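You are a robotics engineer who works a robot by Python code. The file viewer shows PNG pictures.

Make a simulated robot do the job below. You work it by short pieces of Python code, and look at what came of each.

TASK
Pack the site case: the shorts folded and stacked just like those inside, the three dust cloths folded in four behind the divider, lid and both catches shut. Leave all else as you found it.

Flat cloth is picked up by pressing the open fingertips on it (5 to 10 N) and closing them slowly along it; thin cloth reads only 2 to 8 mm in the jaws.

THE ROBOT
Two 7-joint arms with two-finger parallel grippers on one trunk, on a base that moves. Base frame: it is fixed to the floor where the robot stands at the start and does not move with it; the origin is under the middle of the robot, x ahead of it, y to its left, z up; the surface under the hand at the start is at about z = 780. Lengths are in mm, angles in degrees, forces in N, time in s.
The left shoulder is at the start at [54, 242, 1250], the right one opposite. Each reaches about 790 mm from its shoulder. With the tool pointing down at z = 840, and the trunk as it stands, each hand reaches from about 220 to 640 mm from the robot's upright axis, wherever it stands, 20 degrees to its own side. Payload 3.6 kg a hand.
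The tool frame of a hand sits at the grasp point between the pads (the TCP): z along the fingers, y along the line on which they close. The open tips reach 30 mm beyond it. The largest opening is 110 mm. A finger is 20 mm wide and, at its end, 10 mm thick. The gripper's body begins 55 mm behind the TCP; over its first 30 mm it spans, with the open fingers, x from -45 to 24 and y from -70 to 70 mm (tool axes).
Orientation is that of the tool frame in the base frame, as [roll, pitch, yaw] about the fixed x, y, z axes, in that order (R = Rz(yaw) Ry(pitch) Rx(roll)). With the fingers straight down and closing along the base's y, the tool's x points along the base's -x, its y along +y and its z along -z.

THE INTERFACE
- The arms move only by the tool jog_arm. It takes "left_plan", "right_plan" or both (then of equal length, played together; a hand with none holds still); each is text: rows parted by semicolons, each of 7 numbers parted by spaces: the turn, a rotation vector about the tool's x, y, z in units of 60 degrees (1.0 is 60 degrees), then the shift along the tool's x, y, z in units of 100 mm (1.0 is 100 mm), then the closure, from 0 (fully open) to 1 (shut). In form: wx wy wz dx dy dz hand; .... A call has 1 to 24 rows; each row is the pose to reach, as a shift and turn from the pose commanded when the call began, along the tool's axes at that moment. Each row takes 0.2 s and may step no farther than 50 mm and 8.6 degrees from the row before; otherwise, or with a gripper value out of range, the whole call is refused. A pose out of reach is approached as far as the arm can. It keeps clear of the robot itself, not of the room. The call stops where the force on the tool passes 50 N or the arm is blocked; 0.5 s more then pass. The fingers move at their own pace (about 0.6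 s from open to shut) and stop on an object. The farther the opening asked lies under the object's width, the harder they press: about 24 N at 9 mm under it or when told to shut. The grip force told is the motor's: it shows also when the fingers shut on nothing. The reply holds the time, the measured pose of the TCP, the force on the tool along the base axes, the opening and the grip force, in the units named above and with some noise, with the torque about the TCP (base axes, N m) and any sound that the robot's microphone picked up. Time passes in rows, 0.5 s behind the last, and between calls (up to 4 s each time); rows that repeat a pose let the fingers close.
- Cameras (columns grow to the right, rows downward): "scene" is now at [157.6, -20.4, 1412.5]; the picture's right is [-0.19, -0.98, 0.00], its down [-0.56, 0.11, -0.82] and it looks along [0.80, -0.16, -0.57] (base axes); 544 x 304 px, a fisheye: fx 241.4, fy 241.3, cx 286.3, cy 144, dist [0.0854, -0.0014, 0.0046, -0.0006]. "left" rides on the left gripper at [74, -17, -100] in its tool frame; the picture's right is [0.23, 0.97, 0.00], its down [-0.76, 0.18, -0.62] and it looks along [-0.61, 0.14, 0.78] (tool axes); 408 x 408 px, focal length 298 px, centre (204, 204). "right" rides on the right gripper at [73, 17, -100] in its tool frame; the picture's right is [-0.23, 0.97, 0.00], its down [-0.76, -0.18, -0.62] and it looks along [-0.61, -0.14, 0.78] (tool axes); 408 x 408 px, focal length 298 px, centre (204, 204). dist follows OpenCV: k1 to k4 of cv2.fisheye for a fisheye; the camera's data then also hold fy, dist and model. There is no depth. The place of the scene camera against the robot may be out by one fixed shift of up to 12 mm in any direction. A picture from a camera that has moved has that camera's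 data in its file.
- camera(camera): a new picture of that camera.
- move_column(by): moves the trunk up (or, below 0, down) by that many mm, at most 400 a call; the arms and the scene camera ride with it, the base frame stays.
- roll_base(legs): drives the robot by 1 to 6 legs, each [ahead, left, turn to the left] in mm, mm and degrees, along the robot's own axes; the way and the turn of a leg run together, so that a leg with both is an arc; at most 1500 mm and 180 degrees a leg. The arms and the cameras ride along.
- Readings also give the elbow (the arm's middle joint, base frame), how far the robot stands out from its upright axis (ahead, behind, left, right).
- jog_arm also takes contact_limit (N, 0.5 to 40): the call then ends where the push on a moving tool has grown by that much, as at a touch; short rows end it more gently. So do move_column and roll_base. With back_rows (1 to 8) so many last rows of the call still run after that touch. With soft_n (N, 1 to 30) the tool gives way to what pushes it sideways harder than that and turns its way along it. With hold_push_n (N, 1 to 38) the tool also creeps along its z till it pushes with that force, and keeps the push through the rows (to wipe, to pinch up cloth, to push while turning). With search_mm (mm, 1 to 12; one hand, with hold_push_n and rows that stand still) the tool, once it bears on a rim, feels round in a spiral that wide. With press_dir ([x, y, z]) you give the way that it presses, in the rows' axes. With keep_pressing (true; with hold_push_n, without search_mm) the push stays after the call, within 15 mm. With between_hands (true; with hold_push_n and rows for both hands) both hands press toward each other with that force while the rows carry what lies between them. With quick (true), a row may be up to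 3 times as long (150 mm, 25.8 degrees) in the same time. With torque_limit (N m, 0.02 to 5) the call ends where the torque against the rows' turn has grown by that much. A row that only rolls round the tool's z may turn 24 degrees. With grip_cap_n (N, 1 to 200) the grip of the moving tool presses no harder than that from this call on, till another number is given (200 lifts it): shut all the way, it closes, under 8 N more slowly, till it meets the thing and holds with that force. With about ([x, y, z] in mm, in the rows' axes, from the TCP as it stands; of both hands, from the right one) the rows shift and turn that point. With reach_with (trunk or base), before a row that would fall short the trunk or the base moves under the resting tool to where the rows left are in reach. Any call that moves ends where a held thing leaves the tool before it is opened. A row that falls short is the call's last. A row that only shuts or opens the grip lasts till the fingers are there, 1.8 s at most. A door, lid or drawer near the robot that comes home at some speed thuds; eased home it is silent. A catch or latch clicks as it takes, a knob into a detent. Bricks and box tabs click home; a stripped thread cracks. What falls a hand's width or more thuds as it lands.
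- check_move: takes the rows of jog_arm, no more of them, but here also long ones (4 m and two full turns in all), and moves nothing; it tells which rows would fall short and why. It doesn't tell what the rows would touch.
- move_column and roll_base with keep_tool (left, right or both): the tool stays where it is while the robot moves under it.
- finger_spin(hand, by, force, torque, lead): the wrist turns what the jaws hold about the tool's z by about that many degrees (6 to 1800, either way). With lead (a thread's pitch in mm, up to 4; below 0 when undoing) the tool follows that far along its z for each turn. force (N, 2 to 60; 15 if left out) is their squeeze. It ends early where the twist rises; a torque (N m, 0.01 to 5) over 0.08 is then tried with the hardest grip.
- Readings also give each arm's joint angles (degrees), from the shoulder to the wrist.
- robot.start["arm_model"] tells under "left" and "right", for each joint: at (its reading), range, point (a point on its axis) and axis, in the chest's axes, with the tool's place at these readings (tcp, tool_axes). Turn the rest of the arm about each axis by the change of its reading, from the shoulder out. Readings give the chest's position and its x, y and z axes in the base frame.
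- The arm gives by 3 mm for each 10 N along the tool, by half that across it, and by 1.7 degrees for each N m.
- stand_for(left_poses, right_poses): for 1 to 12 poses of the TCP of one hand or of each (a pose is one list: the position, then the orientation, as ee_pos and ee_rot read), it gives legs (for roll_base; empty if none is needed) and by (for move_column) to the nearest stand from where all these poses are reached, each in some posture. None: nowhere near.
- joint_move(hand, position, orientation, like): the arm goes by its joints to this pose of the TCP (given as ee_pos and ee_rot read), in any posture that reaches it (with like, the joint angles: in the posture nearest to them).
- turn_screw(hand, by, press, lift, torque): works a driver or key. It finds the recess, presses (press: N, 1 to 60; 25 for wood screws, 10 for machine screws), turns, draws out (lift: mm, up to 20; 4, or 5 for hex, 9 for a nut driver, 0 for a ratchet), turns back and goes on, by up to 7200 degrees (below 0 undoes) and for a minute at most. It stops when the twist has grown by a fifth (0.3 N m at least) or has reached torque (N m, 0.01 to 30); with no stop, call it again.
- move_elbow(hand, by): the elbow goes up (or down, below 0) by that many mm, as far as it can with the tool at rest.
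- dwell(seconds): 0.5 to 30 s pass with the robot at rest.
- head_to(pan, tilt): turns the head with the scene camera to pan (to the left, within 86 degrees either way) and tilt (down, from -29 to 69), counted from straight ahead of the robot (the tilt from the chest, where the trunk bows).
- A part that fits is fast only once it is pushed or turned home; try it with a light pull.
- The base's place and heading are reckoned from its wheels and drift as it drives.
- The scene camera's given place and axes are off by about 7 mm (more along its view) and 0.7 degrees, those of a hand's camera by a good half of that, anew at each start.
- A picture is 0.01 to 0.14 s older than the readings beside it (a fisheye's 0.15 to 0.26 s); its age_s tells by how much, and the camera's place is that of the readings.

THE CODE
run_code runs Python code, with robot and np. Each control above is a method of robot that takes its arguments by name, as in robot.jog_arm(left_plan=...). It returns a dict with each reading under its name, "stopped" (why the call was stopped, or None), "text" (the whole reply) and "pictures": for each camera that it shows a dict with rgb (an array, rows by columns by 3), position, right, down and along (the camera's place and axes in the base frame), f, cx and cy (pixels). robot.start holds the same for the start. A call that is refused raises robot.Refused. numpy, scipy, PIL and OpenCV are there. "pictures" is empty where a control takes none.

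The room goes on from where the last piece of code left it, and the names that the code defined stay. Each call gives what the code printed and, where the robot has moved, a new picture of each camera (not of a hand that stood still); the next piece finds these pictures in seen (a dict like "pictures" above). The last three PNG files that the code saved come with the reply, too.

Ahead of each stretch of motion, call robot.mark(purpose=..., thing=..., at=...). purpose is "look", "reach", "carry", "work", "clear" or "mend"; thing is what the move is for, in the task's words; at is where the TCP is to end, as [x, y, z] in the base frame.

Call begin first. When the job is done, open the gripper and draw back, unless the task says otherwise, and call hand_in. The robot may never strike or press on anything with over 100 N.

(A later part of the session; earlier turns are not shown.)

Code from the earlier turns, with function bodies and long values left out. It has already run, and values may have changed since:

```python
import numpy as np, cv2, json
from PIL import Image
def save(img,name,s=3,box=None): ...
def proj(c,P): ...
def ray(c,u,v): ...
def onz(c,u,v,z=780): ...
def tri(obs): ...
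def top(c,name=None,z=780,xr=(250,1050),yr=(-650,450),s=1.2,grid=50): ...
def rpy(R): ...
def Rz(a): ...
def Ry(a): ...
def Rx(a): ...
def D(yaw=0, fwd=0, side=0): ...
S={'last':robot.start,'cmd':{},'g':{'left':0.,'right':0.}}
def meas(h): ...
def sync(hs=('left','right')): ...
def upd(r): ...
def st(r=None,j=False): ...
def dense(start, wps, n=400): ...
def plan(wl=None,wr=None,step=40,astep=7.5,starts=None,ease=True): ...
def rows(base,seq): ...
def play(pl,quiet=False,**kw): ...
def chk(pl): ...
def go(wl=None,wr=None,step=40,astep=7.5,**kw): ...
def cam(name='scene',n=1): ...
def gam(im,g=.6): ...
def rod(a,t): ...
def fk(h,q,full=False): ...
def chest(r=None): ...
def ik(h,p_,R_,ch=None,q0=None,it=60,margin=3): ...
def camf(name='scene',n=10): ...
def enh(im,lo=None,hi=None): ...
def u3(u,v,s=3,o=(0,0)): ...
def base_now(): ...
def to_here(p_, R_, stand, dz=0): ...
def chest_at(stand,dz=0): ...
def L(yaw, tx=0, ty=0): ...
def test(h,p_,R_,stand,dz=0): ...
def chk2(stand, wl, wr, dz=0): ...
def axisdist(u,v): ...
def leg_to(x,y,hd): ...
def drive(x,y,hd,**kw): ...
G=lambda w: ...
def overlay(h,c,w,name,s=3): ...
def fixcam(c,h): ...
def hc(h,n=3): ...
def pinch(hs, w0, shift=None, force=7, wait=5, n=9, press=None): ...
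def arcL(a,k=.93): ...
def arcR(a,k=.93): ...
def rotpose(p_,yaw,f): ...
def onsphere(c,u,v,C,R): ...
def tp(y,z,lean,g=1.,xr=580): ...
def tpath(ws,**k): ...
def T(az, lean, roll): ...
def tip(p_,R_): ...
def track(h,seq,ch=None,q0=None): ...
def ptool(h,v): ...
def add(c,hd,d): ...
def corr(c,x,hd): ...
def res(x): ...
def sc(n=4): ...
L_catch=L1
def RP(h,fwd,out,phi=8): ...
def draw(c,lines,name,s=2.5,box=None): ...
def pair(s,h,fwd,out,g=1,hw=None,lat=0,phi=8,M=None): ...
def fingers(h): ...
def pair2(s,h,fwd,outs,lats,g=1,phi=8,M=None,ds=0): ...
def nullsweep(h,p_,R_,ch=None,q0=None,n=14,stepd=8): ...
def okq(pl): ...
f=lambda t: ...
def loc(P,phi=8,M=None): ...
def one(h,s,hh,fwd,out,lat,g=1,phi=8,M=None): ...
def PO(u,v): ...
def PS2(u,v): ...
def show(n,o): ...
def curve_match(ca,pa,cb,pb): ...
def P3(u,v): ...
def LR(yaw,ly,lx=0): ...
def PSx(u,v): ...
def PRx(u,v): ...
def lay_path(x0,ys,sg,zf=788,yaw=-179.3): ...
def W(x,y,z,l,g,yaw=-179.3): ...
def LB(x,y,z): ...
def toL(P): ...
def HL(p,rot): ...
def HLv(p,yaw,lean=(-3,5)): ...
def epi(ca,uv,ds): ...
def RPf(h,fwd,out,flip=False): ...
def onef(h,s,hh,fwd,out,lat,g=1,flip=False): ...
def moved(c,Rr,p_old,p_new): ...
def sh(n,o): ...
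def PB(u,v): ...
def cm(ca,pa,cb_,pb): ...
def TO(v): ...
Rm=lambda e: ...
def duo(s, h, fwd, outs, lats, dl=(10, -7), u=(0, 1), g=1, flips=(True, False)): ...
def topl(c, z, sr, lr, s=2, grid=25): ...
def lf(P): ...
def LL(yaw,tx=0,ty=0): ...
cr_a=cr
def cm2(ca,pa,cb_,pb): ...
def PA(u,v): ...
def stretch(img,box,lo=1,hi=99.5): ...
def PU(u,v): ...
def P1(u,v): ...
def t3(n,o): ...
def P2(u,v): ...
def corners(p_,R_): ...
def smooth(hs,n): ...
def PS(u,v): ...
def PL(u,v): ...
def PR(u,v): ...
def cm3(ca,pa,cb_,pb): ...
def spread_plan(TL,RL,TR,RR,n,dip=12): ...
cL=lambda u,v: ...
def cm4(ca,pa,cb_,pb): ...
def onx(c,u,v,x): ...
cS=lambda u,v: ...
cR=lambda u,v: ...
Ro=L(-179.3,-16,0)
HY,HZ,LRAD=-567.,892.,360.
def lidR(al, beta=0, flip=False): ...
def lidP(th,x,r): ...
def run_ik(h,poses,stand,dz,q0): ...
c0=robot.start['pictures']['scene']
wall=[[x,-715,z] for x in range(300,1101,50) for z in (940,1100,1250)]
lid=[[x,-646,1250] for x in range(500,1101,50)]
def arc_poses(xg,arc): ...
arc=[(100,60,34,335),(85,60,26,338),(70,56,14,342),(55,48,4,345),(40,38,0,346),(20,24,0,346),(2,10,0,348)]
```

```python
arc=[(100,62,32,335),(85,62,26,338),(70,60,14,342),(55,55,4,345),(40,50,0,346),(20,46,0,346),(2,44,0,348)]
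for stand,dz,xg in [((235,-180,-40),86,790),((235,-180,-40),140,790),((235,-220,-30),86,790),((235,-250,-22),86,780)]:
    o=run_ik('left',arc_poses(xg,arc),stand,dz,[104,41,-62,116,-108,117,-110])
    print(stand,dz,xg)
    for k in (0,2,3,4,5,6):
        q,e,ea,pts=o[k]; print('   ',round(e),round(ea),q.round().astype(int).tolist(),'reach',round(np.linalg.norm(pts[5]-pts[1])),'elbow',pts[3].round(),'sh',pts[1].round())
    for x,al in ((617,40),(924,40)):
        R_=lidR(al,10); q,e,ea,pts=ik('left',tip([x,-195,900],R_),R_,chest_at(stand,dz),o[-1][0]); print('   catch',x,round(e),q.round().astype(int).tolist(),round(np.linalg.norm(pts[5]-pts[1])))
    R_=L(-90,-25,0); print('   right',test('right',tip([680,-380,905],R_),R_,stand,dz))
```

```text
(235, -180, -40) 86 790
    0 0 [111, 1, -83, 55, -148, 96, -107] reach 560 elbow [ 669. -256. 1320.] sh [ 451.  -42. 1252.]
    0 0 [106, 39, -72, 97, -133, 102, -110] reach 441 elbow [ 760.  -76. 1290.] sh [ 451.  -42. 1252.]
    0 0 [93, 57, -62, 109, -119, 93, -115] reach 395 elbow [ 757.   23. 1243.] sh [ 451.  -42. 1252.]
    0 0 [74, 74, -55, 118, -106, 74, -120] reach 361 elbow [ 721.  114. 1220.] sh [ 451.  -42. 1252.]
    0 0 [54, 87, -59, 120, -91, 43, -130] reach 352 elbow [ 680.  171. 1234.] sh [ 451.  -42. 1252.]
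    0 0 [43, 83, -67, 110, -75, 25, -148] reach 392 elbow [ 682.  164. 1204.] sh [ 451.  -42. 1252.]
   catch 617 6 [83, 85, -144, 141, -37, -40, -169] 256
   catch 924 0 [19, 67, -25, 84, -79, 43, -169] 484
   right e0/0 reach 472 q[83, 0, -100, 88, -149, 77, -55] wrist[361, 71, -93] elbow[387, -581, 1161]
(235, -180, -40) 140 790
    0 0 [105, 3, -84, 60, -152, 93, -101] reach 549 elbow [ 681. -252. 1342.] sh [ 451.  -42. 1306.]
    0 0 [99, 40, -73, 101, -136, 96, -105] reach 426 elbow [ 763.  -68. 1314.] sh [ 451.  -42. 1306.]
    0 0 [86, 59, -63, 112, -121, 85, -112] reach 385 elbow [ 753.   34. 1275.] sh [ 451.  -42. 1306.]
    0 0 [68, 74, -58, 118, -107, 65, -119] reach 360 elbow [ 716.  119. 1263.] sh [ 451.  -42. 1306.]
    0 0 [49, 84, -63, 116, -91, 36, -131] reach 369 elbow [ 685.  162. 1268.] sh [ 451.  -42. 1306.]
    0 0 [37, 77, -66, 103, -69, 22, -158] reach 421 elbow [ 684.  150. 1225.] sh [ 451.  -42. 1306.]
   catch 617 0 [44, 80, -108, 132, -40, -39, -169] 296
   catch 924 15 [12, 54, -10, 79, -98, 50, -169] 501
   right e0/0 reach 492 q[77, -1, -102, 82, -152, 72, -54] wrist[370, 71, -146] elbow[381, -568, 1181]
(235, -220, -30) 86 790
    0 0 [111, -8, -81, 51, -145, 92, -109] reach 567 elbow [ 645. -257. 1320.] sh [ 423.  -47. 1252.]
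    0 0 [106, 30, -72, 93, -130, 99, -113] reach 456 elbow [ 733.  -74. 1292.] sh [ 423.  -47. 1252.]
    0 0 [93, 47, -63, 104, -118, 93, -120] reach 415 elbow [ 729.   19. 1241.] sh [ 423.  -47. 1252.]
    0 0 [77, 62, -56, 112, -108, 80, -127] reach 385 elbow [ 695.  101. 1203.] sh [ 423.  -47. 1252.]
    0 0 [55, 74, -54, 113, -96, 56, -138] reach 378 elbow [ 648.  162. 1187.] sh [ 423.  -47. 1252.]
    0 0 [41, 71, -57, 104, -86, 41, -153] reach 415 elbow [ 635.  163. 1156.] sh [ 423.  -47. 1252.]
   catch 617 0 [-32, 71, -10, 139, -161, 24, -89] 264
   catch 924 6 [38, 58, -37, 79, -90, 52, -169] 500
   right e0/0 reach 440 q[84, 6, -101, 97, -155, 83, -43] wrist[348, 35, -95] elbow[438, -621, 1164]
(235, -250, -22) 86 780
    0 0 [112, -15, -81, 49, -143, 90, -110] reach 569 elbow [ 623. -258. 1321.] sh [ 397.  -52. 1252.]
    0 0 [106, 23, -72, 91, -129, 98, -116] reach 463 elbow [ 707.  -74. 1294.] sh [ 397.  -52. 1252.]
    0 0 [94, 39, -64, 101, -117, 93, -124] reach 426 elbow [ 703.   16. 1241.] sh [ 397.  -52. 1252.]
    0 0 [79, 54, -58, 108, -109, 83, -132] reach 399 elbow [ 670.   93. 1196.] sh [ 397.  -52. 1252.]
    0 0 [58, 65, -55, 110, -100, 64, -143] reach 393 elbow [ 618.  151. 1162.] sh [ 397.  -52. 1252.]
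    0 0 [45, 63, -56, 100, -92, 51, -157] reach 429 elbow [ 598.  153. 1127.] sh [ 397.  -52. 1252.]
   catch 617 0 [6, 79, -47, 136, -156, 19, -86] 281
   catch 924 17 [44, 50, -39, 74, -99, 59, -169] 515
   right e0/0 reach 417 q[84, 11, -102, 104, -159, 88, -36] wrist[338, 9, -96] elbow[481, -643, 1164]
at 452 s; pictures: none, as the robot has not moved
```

```python
print(robot.start['chest position'],robot.start['chest axes'],robot.start['trunk travel left (down, up)'])
b0,HD=base_now(); print(b0,HD)
cp0=np.array(robot.start['chest position'],float); cR0=np.array(robot.start['chest axes'],float).T
def chz(z): return (b0+Rz(HD)@np.array([cp0[0],cp0[1],z]),Rz(HD)@cR0)
def arcR(xg,arc): return [(tip(lidP(th,xg,r),lidR(al,be,True)),lidR(al,be,True)) for th,al,be,r in arc]
arc=[(100,75,0,335),(85,70,0,338),(70,64,0,342),(55,58,0,345),(40,53,0,346),(20,48,0,346),(2,45,0,348)]
for z,xg in [(1380,780),(1420,780),(1460,770)]:
    ch=chz(z); q=np.array([118.9,79.3,-102.3,68.0,-152.5,131.8,-25.8]); print(z,xg)
    for p_,R_ in arcR(xg,arc):
        q,e,ea,pts=ik('right',p_,R_,ch,q); el=pts[3]
        print('   ',round(e),round(ea),q.round().astype(int).tolist(),'reach',round(np.linalg.norm(pts[5]-pts[1])),'elbow',el.round(),'r',round(np.hypot(el[1]-HY,el[2]-HZ)),'sh',pts[1].round())
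    for x,al,be in ((617,50,0),(924,55,25)):
        R_=lidR(al,be,True); q2,e,ea,pts=ik('right',tip([x,-165,850],R_),R_,ch,q); print('   catch',x,round(e),q2.round().astype(int).tolist(),round(np.linalg.norm(pts[5]-pts[1])))
r_=ray(c0,1015/2.4,60/2.4); o=c0['position']; Pw=o+r_*(-715-o[1])/r_[1]; print('reveal',Pw.round(),'frame',onx(c0,1070/2.4,60/2.4,Pw[0]).round())
save(gam(L_catch['rgb']),'a.png',2.4); save(gam(cr_a['rgb']),'b.png',2.4)
```

```text
[35.0, -0.1, 1251.8] [[0.9954, 0.0, -0.096], [0.0, 1.0, 0.0001], [0.096, -0.0001, 0.9954]] [-365.0, 398.0]
[ 257.3 -163.8    0. ] 37.8
1380 780
    0 0 [103, 123, -83, 104, -160, 140, -40] reach 417 elbow [ 506. -629. 1362.] r 474 sh [ 448. -321. 1378.]
    0 0 [96, 115, -79, 117, -161, 147, -24] reach 365 elbow [ 543. -620. 1383.] r 494 sh [ 448. -321. 1378.]
    0 0 [78, 102, -69, 124, -161, 151, -6] reach 335 elbow [ 611. -588. 1400.] r 508 sh [ 448. -321. 1378.]
    0 0 [-29, 103, 25, 123, -145, 136, 25] reach 339 elbow [ 687. -518. 1431.] r 541 sh [ 448. -321. 1378.]
    0 0 [-60, 121, 42, 114, -131, 120, 47] reach 375 elbow [ 741. -419. 1433.] r 561 sh [ 448. -321. 1378.]
    42 5 [-63, 144, 24, 105, -106, 87, 66] reach 411 elbow [ 753. -305. 1449.] r 615 sh [ 448. -321. 1378.]
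    127 14 [-63, 144, 18, 108, -104, 72, 73] reach 402 elbow [ 754. -308. 1447.] r 613 sh [ 448. -321. 1378.]
   catch 617 189 [-63, 144, 21, 125, -107, 61, 96] 328
   catch 924 179 [-63, 144, 14, 101, -125, 55, 85] 426
1420 780
    0 0 [110, 124, -92, 105, -160, 134, -35] reach 414 elbow [ 502. -628. 1379.] r 491 sh [ 448. -321. 1418.]
    0 0 [104, 116, -92, 118, -161, 140, -19] reach 361 elbow [ 540. -621. 1401.] r 512 sh [ 448. -321. 1418.]
    0 0 [94, 102, -90, 124, -161, 144, 1] reach 333 elbow [ 612. -589. 1419.] r 528 sh [ 448. -321. 1418.]
    0 0 [97, 83, -103, 122, -161, 145, 19] reach 344 elbow [ 689. -522. 1414.] r 524 sh [ 448. -321. 1418.]
    0 0 [88, 64, -106, 111, -155, 138, 35] reach 387 elbow [ 738. -438. 1391.] r 515 sh [ 448. -321. 1418.]
    0 0 [74, 44, -105, 89, -154, 129, 43] reach 470 elbow [ 746. -341. 1322.] r 486 sh [ 448. -321. 1418.]
    0 0 [61, 27, -102, 58, -153, 117, 41] reach 552 elbow [ 706. -271. 1248.] r 462 sh [ 448. -321. 1418.]
   catch 617 0 [49, 18, -100, 70, -158, 117, 64] 526
   catch 924 23 [55, 14, -96, 25, -161, 80, 47] 598
1460 770
    0 0 [115, 127, -100, 107, -160, 128, -31] reach 406 elbow [ 489. -626. 1398.] r 509 sh [ 448. -321. 1458.]
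    0 0 [109, 119, -102, 120, -161, 134, -13] reach 352 elbow [ 529. -622. 1423.] r 534 sh [ 448. -321. 1458.]
    0 0 [105, 103, -107, 126, -161, 136, 9] reach 327 elbow [ 607. -591. 1443.] r 552 sh [ 448. -321. 1458.]
    0 0 [104, 81, -119, 122, -153, 130, 33] reach 343 elbow [ 694. -516. 1455.] r 565 sh [ 448. -321. 1458.]
    0 0 [93, 60, -120, 110, -144, 121, 49] reach 394 elbow [ 746. -418. 1436.] r 564 sh [ 448. -321. 1458.]
    0 0 [77, 39, -117, 84, -140, 113, 54] reach 486 elbow [ 747. -313. 1363.] r 535 sh [ 448. -321. 1458.]
    0 0 [61, 20, -115, 47, -137, 103, 47] reach 573 elbow [ 690. -239. 1276.] r 505 sh [ 448. -321. 1458.]
   catch 617 0 [51, 11, -112, 56, -141, 101, 69] 557
   catch 924 47 [52, 6, -119, 7, -133, 67, 48] 602
reveal [ 955. -715. 1331.] frame [ 955. -838. 1344.]
at 452 s; pictures: a.png, b.png
```

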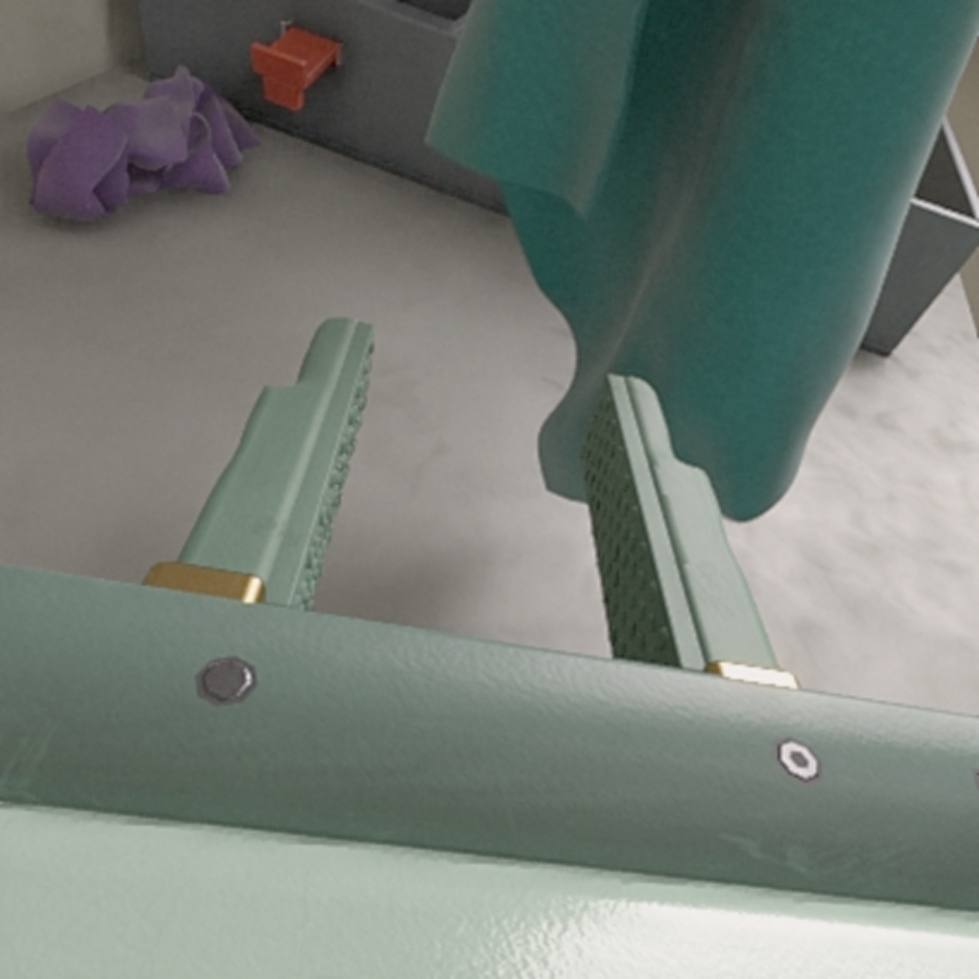

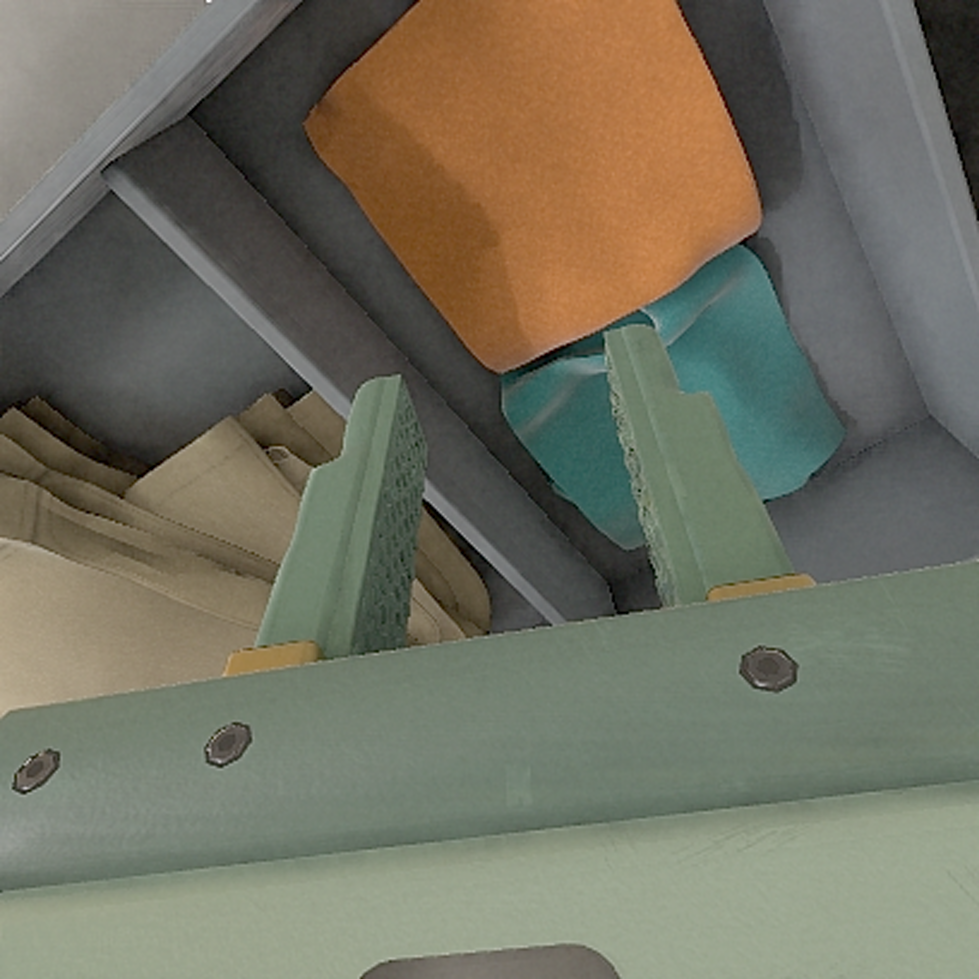

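```python
Ru=L(-179.3,-14,6)
ws=[(tip([1034,-312,850],Ro),Ro,G(34)),(tip([975,-360,965],Ru),Ru,G(46))]
pl=plan(None,ws,step=[22,34]); ok,t=okq(pl); print(ok,t,len(pl['right']))
if ok:
    robot.mark(purpose='clear',thing='orange dust cloth',at=[float(v) for v in ws[-1][0]])
    play(pl); st(j=True)
    cs=sc(6); cr=hc('right',3); cr_fin=cr; cs_fin=cs
    save(gam(cs['rgb']),'b.png',9,box=(385,100,500,175)); save(gam(cr['rgb']),'a.png',3,box=(0,0,408,270))
    Image.fromarray(top(dict(cr,rgb=gam(cr['rgb'])),None,808,(860,1110),(-580,-200),2.6,25)).save('c.png')
```

```text
True every row is in reach 8
t 454.1 stopped: None
  left [443.4, 273.0, 1000.1] [-163.8, -21.3, -57.5] F [1.1, 1.4, -0.7] w 19.0 gf 0.2 
  right [969.3, -357.9, 993.6] [173.9, -13.7, 1.7] F [-0.6, -0.7, 0.3] w 44.9 gf 0.0 
t 454.1 stopped: None
  left [443.4, 273.0, 1000.1] [-163.8, -21.3, -57.5] F [1.1, 1.4, -0.7] w 19.0 gf 0.2 ([71.6, 70.6, -57.9, 132.4, -119.5, 87.6, -58.8], [88.0, 375.1, 1121.0])
  right [969.3, -357.9, 993.6] [173.9, -13.7, 1.7] F [-0.6, -0.7, 0.3] w 44.9 gf 0.0 ([108.5, 85.4, -97.8, 91.5, -135.1, 103.0, 11.1], [696.1, -517.0, 1171.1])
at 454 s; pictures: scene, right, b.png, a.png, c.png
```

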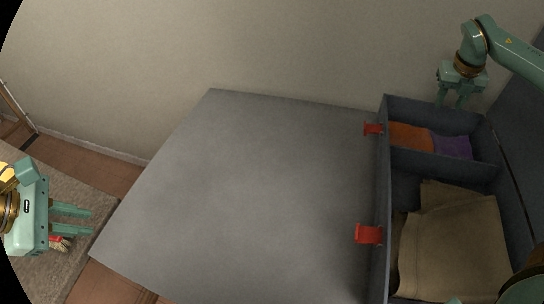

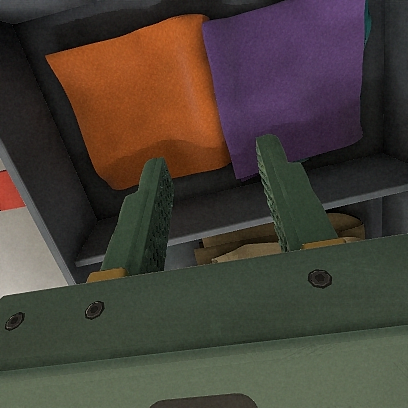

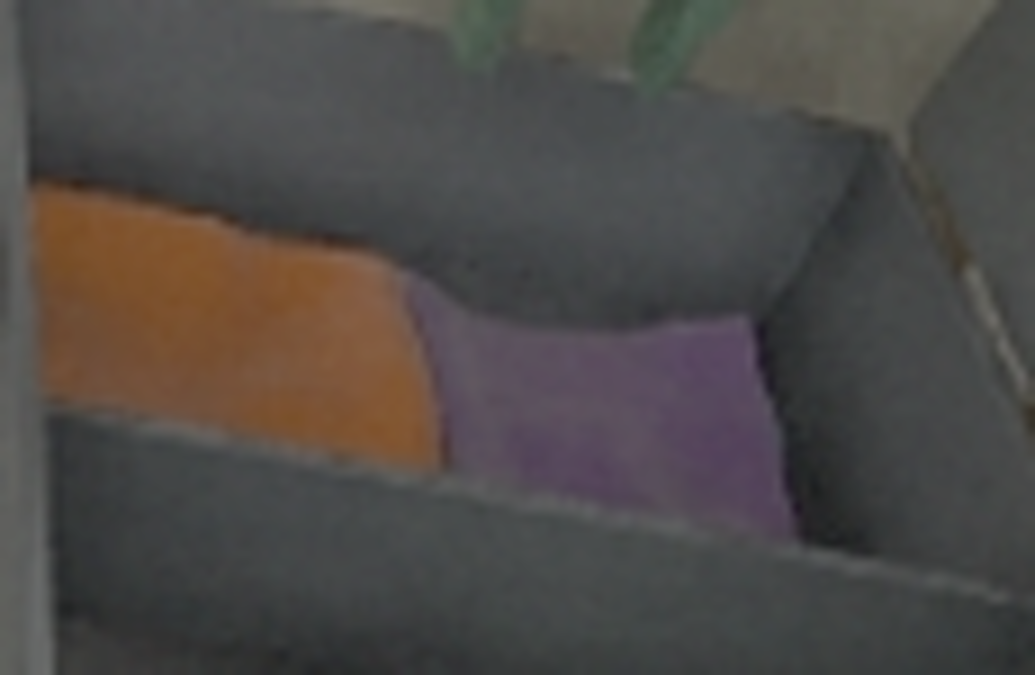

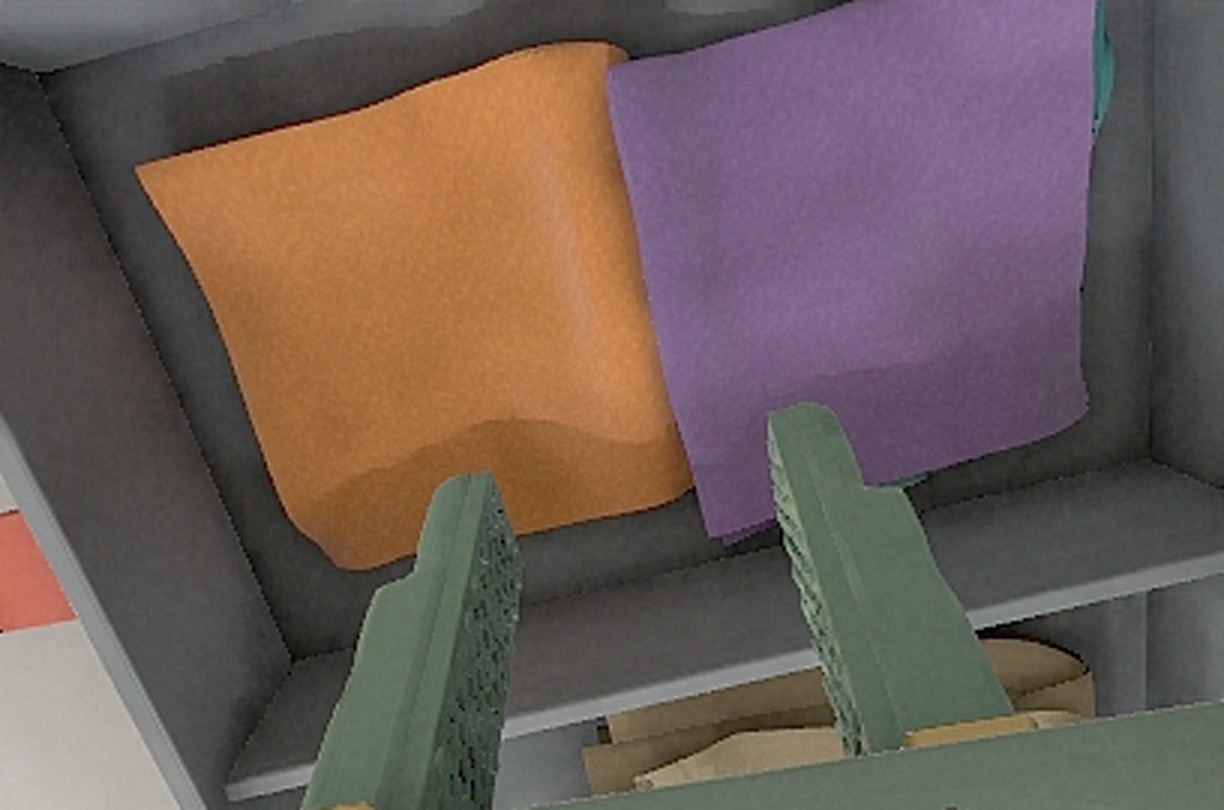

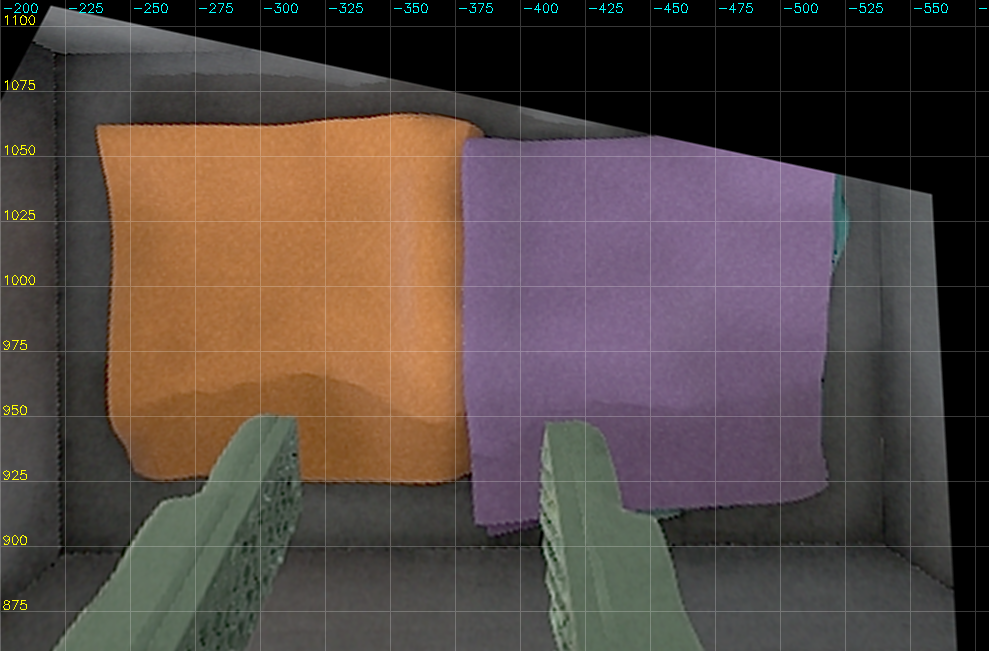

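```python
robot.mark(purpose='reach',thing='lid',at=[969.,-358.,1266.])
r=upd(robot.move_column(by=272)); sync(); st(j=True); print(r['chest position'],r['chest axes'])
r=upd(robot.head_to(pan=-56,tilt=46)); sync()
cs=sc(6); cr=hc('right',3)
lid=[[x,-646,1250] for x in range(500,1101,50)]+[[x,-208,888] for x in range(500,1101,50)]+[[x,-567,890] for x in range(500,1101,50)]
draw(dict(cs,rgb=gam(cs['rgb'])),[(lid,(0,255,0))],'b.png',2.5); draw(dict(cr,rgb=gam(cr['rgb'])),[(lid,(0,255,0))],'a.png',2.4)
```

```text
t 458.3 stopped: None
  left [443.7, 272.8, 1271.6] [-163.9, -21.3, -57.5] F [1.3, 1.0, -0.8] w 19.0 gf 0.0 ([65.8, 63.4, -59.7, 120.5, -120.9, 90.1, -65.3], [83.1, 349.0, 1384.9])
  right [969.7, -357.7, 1265.1] [173.6, -13.9, 1.7] F [-0.9, -0.9, 0.1] w 44.9 gf 0.0 ([78.5, 74.8, -72.3, 78.8, -142.2, 107.2, 5.6], [687.0, -505.1, 1426.0])
[258.8, -159.8, 1440.3] [[0.7906, 0.6121, -0.0146], [-0.6122, 0.7907, 0.0001], [0.0117, 0.0089, 0.9999]]
at 460 s; pictures: scene, right, left, b.png, a.png
```

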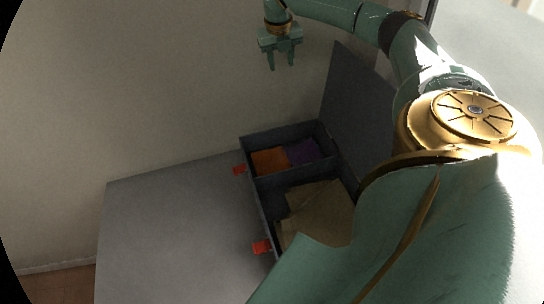

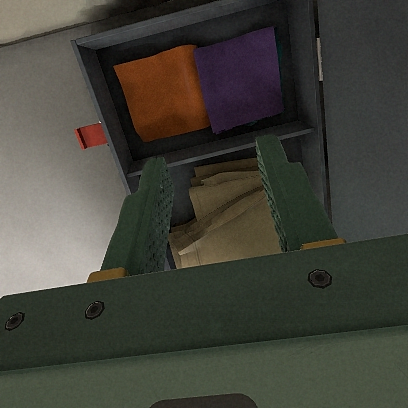

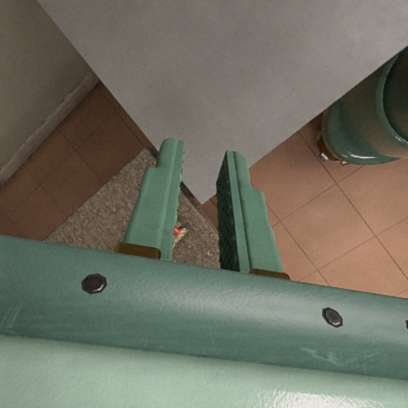

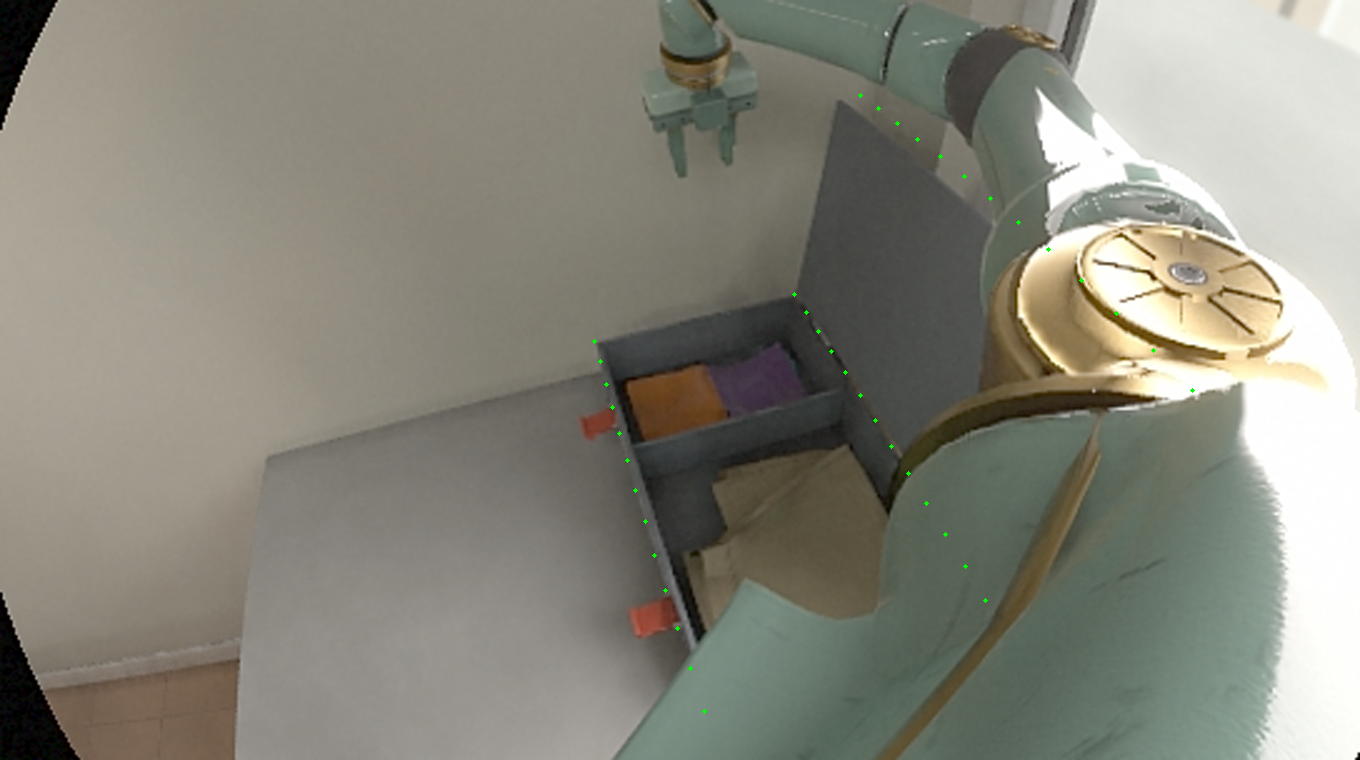

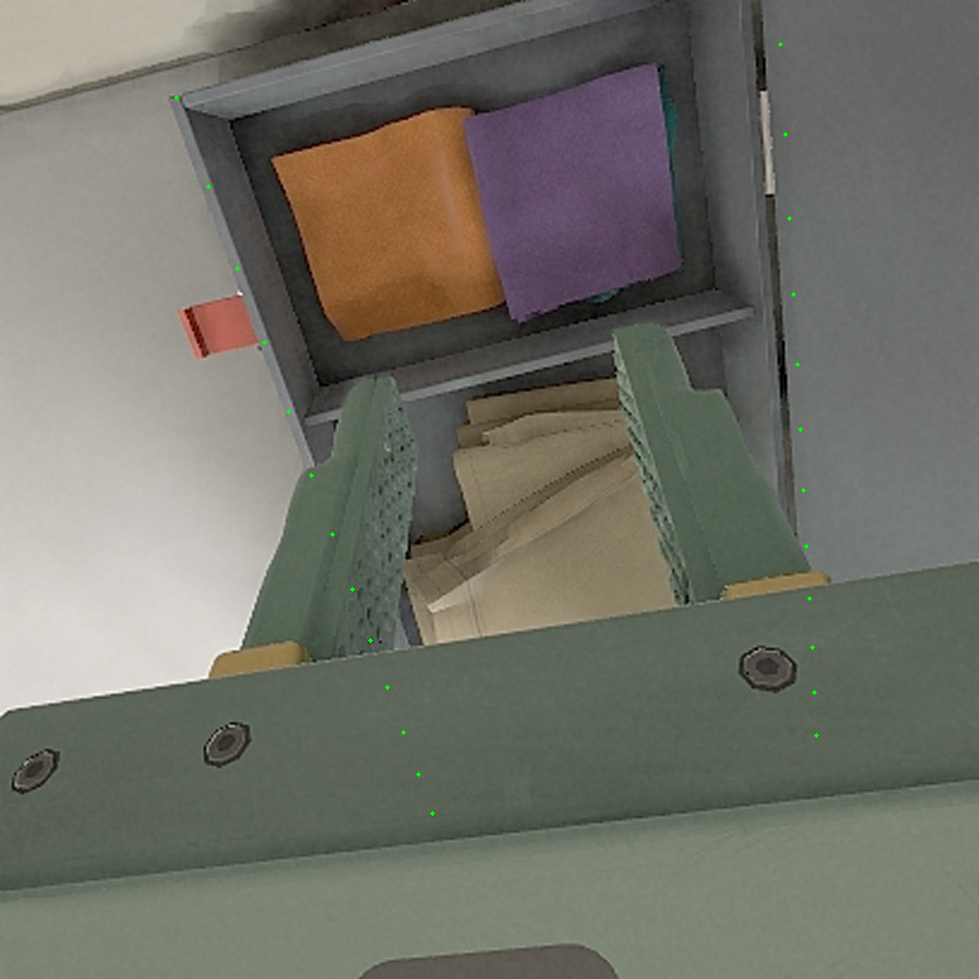

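```python
def camat(h,p_,rot):
    c_=hc(h,1); pm,Rm0=meas(h); Q=Rm(rot)@Rm0.T
    return dict(c_,position=np.array(p_)+Q@(np.array(c_['position'])-pm),**{k:Q@np.array(c_[k]) for k in('right','down','along')})
u=lambda c,a,b,s:(c,(a+.5)/s-.5,(b+.5)/s-.5)
cA=camat('right',[995.8,-436.0,992.0],[171.5,-17.5,1.8]); cB=camat('right',[984.6,-447.2,1042.3],[163.7,0.2,0.7]); cC=camat('right',[983.6,-407.5,871.0],[138.0,0.8,0.4])
print('barrel far',tri([u(cA,1080,213,3),u(cr,765,92,2.4),u(cB,680,10,2.4)]))
print('barrel near',tri([u(cA,1096,460,3),u(cr,771,194,2.4),u(cB,688,197,2.4),u(cC,970,247,2.4)]))
cr_hi=cr; cs_hi=cs
for x in (1095,1100,1105): print('lid far top corner',onx(*u(cs,838,100,2.5),x).round(),'far hinge',onx(*u(cs,797,292,2.5),x).round(),'far rim corner',onx(*u(cs,597,343,2.5),x).round())
print('rim corner hand cam',[onz(*u(cr,169,96,2.4),z).round(1) for z in (880,888)])
print('rim outer pts',[onz(*u(cr,a,b,2.4),886).round(1) for a,b in [(240,290),(304,467)]])
save(gam(cr['rgb']),'a.png',9,box=(60,25,150,165)); save(gam(cs['rgb']),'b.png',8,box=(300,25,410,130))
```

```text
barrel far (array([1027.18852339, -555.11348549,  897.23309286]), [array([1.2, 1.2]), array([ 1.1, -1.1]), array([-3. ,  1.1])])
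barrel near (array([ 966.04190167, -560.63445322,  885.69093041]), [array([-1.3,  1. ]), array([ 1.7, -0. ]), array([-2.4, -0. ]), array([ 1. , -1.2])])
lid far top corner [1095. -607. 1248.] far hinge [1095. -570.  898.] far rim corner [1095. -212.  886.]
lid far top corner [1100. -610. 1245.] far hinge [1100. -573.  893.] far rim corner [1100. -212.  882.]
lid far top corner [1105. -612. 1243.] far hinge [1105. -575.  888.] far rim corner [1105. -212.  877.]
rim corner hand cam [array([1102.8, -201.7,  880. ]), array([1101.5, -204.2,  888. ])]
rim outer pts [array([ 986.1, -204.2,  886. ]), array([ 856.4, -204.4,  886. ])]
at 460 s; pictures: a.png, b.png
```

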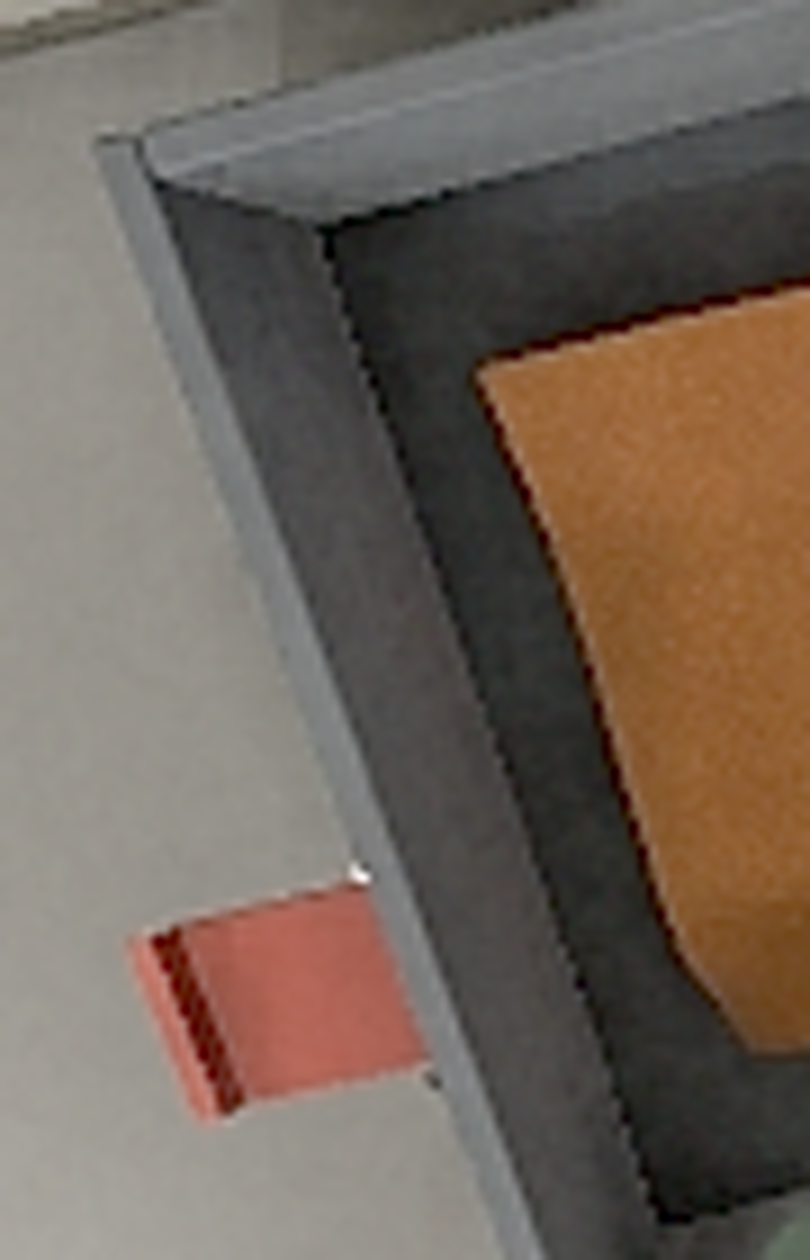

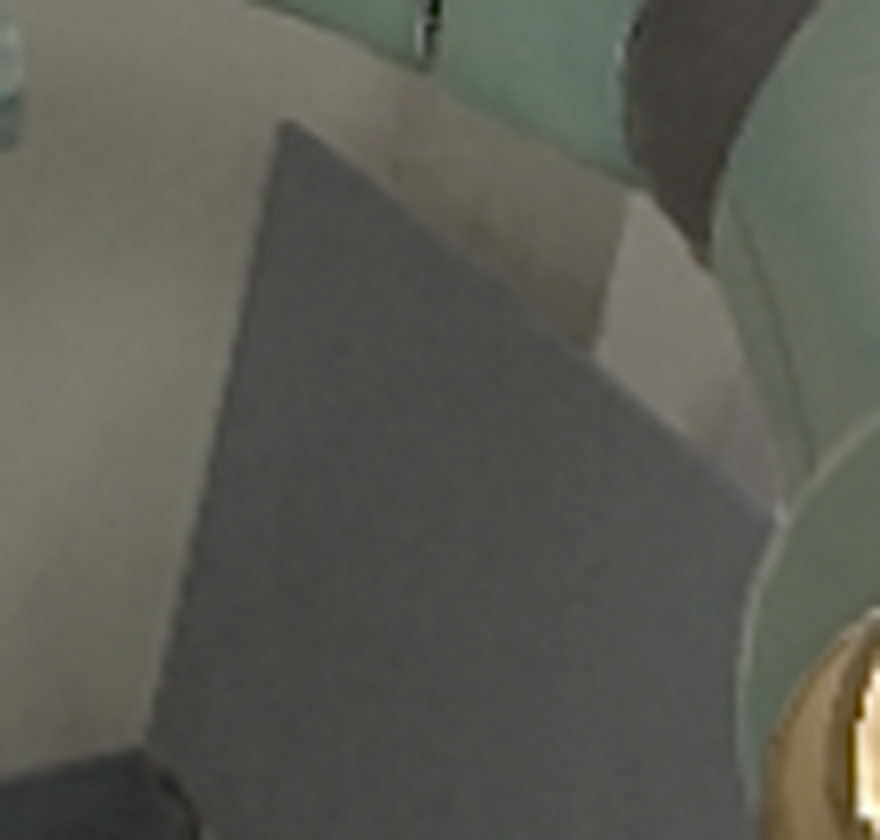

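```python
HY,HZ,LRAD=-559.,890.,353.
Rh=lidR(72,12,True)
ws=[(tip([880,-470,1285],lidR(78,13,True)),lidR(78,13,True),G(48)),(tip([785,-588,1288],Rh),Rh,G(48))]
pl=plan(None,ws,step=36); ok,t=okq(pl); print(ok,t,len(pl['right']))
q=np.array(S['last']['right_joint angles'])
for p_,R_,g in pl['right']:
    q,e,ea,pts=ik('right',p_,R_,None,q); print(round(e),q.round().astype(int).tolist(),pts[3].round())
if ok:
    robot.mark(purpose='reach',thing='lid',at=[float(v) for v in ws[-1][0]])
    play(pl); st(j=True)
    cs=sc(4); cr=hc('right',3)
    lid=[[x,-605,1243] for x in range(500,1101,25)]
    draw(dict(cs,rgb=gam(cs['rgb'])),[(lid,(0,255,0))],'b.png',2.5); draw(dict(cr,rgb=gam(cr['rgb'])),[(lid,(0,255,0))],'a.png',2.4)
```

```text
True every row is in reach 10
0 [79, 78, -72, 82, -143, 109, 5] [ 679. -518. 1430.]
0 [80, 83, -73, 88, -144, 113, 4] [ 662. -540. 1437.]
0 [81, 88, -73, 93, -144, 116, 2] [ 644. -560. 1442.]
0 [82, 93, -72, 98, -145, 118, 0] [ 624. -579. 1447.]
0 [82, 98, -72, 103, -144, 118, -1] [ 601. -596. 1452.]
0 [82, 104, -73, 106, -144, 118, -2] [ 576. -611. 1456.]
0 [82, 109, -74, 110, -143, 117, -4] [ 550. -624. 1460.]
0 [82, 115, -75, 113, -142, 116, -6] [ 522. -635. 1464.]
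0 [82, 120, -76, 115, -142, 114, -8] [ 493. -643. 1467.]
0 [82, 123, -76, 116, -142, 113, -9] [ 479. -646. 1468.]
t 462.1 stopped: None
  left [443.4, 272.6, 1272.1] [-163.8, -21.3, -57.5] F [1.1, 1.0, -0.7] w 19.0 gf 0.2 
  right [778.8, -578.1, 1316.1] [161.7, -11.2, 3.9] F [-0.9, -0.8, -0.1] w 47.9 gf 0.1 
t 462.1 stopped: None
  left [443.4, 272.6, 1272.1] [-163.8, -21.3, -57.5] F [1.1, 1.0, -0.7] w 19.0 gf 0.2 ([65.6, 63.4, -59.8, 120.5, -121.0, 89.9, -65.3], [82.9, 349.2, 1386.1])
  right [778.8, -578.1, 1316.1] [161.7, -11.2, 3.9] F [-0.9, -0.8, -0.1] w 47.9 gf 0.1 ([82.4, 122.8, -76.3, 115.6, -141.6, 113.2, -9.1], [479.1, -646.0, 1469.9])
at 462 s; pictures: scene, right, b.png, a.png
```

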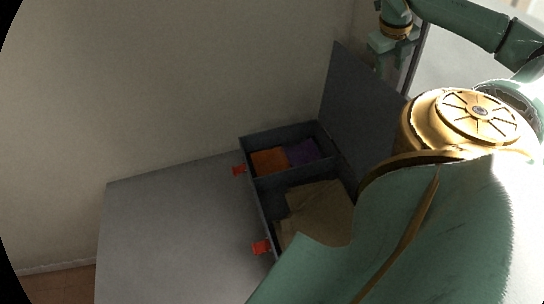

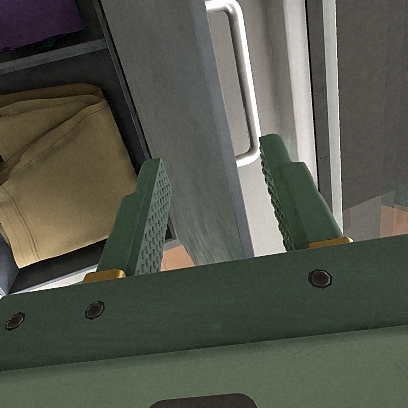

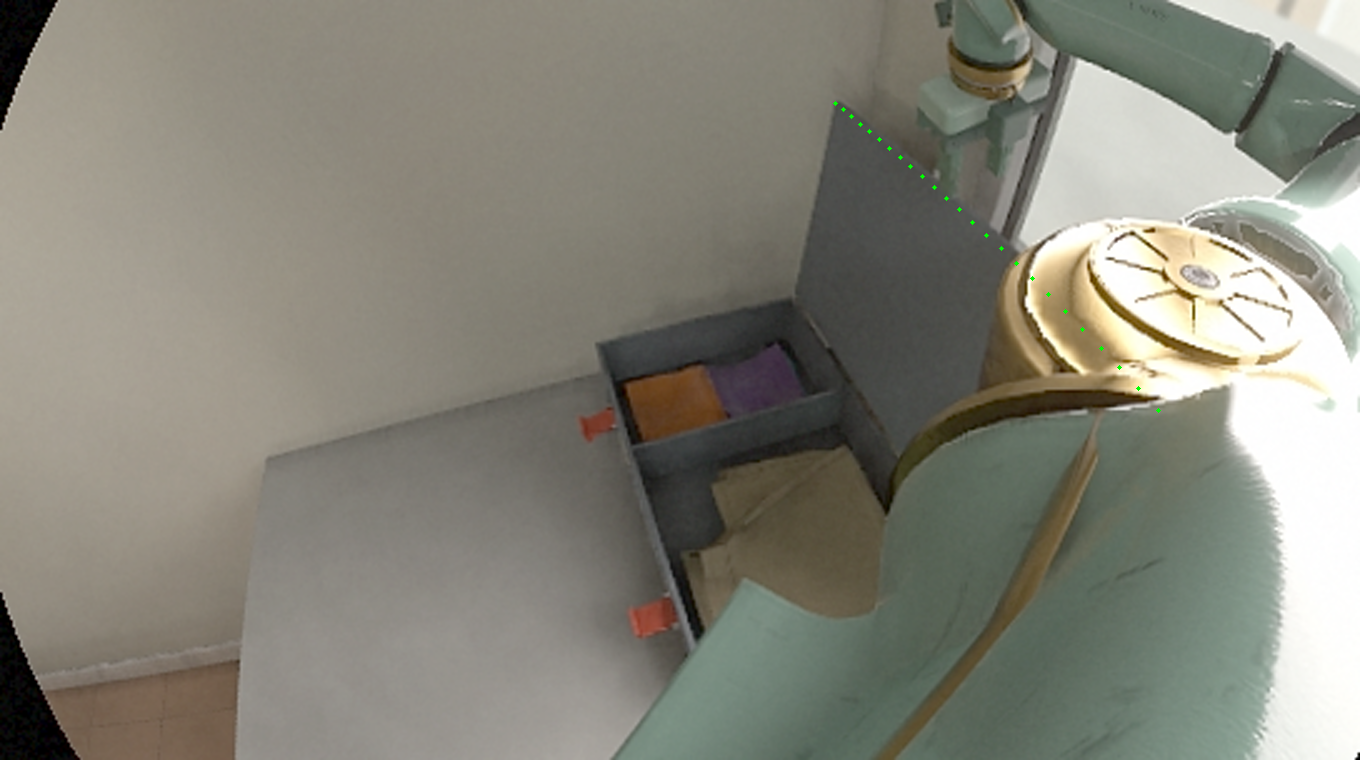

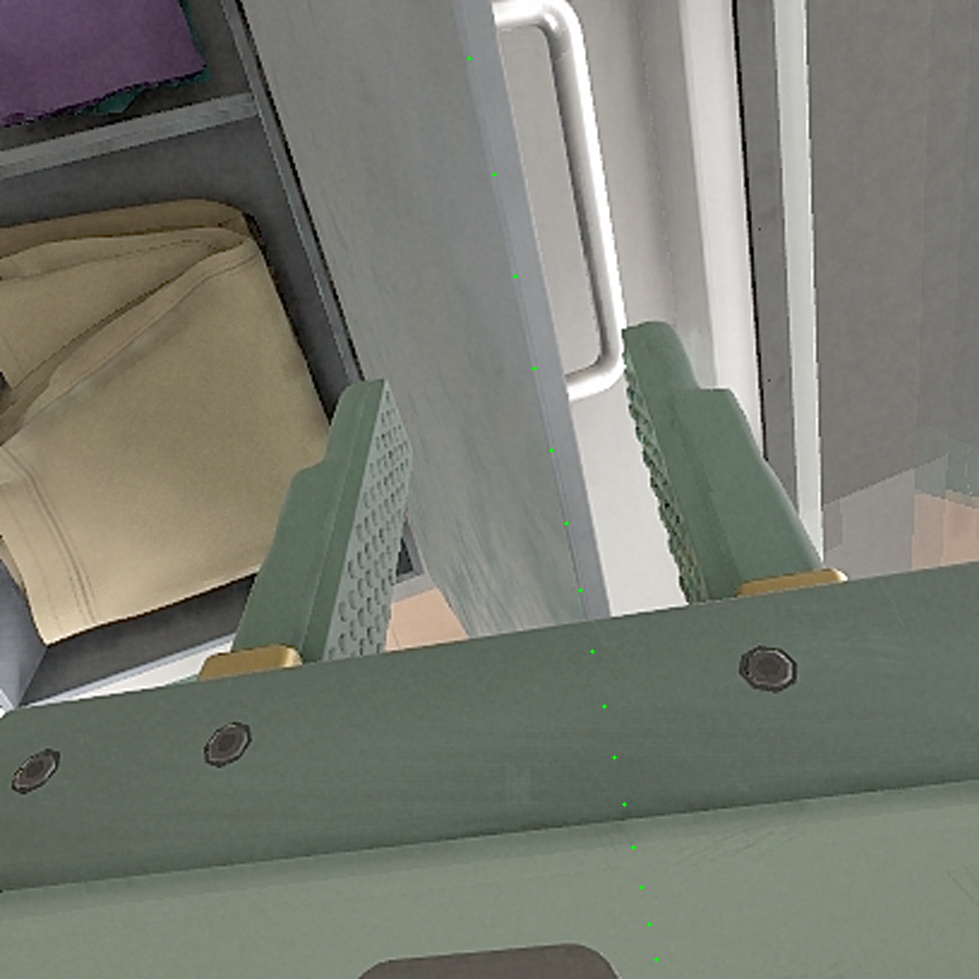

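```python
cr_l1=cr
Rh=lidR(90,4,True); ws=[(tip([797,-640,1270],Rh),Rh,G(34))]
pl=plan(None,ws,step=22); ok,t=okq(pl); print(ok,t,len(pl['right']))
q=np.array(S['last']['right_joint angles'])
for p_,R_,g in pl['right']:
    q,e,ea,pts=ik('right',p_,R_,None,q); print(round(e),q.round().astype(int).tolist(),pts[3].round(),'low tip z',min((p_+R_@np.array([x,y*(110*(1-g)/2+10),30]))[2] for x in(-10,10) for y in(-1,1)).round())
if ok:
    robot.mark(purpose='reach',thing='lid',at=[float(v) for v in ws[-1][0]])
    play(pl); st(j=True)
    cs=sc(4); cr=hc('right',3)
    lid=[[x,-605,1243] for x in range(500,1101,25)]
    draw(cr,[(lid,(0,255,0))],'a.png',2.4); save(cr_l1['rgb'],'b.png',5,box=(170,0,300,190)); save(cr['rgb'],'c.png',5,box=(110,0,280,190))
```

```text
True every row is in reach 4
0 [84, 123, -77, 111, -138, 112, -12] [ 478. -646. 1466.] low tip z 1274.0
0 [85, 122, -78, 103, -132, 111, -19] [ 481. -646. 1462.] low tip z 1272.0
0 [85, 121, -79, 93, -127, 111, -26] [ 488. -645. 1460.] low tip z 1270.0
0 [85, 120, -80, 88, -124, 112, -30] [ 494. -644. 1460.] low tip z 1269.0
t 463.8 stopped: None
  left [443.4, 272.1, 1272.2] [-163.8, -21.3, -57.5] F [0.8, 0.7, -0.8] w 19.0 gf 0.1 
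  right [794.2, -639.5, 1300.8] [-179.9, -3.9, 0.1] F [-0.2, -1.5, 0.0] w 32.8 gf 0.1 
t 463.8 stopped: None
  left [443.4, 272.1, 1272.2] [-163.8, -21.3, -57.5] F [0.8, 0.7, -0.8] w 19.0 gf 0.1 ([65.6, 63.4, -59.8, 120.5, -121.0, 89.9, -65.3], [82.9, 349.2, 1386.1])
  right [794.2, -639.5, 1300.8] [-179.9, -3.9, 0.1] F [-0.2, -1.5, 0.0] w 32.8 gf 0.1 ([84.1, 120.1, -79.1, 88.4, -123.3, 111.4, -29.8], [492.9, -642.9, 1463.0])
at 464 s; pictures: scene, right, a.png, b.png, c.png
```

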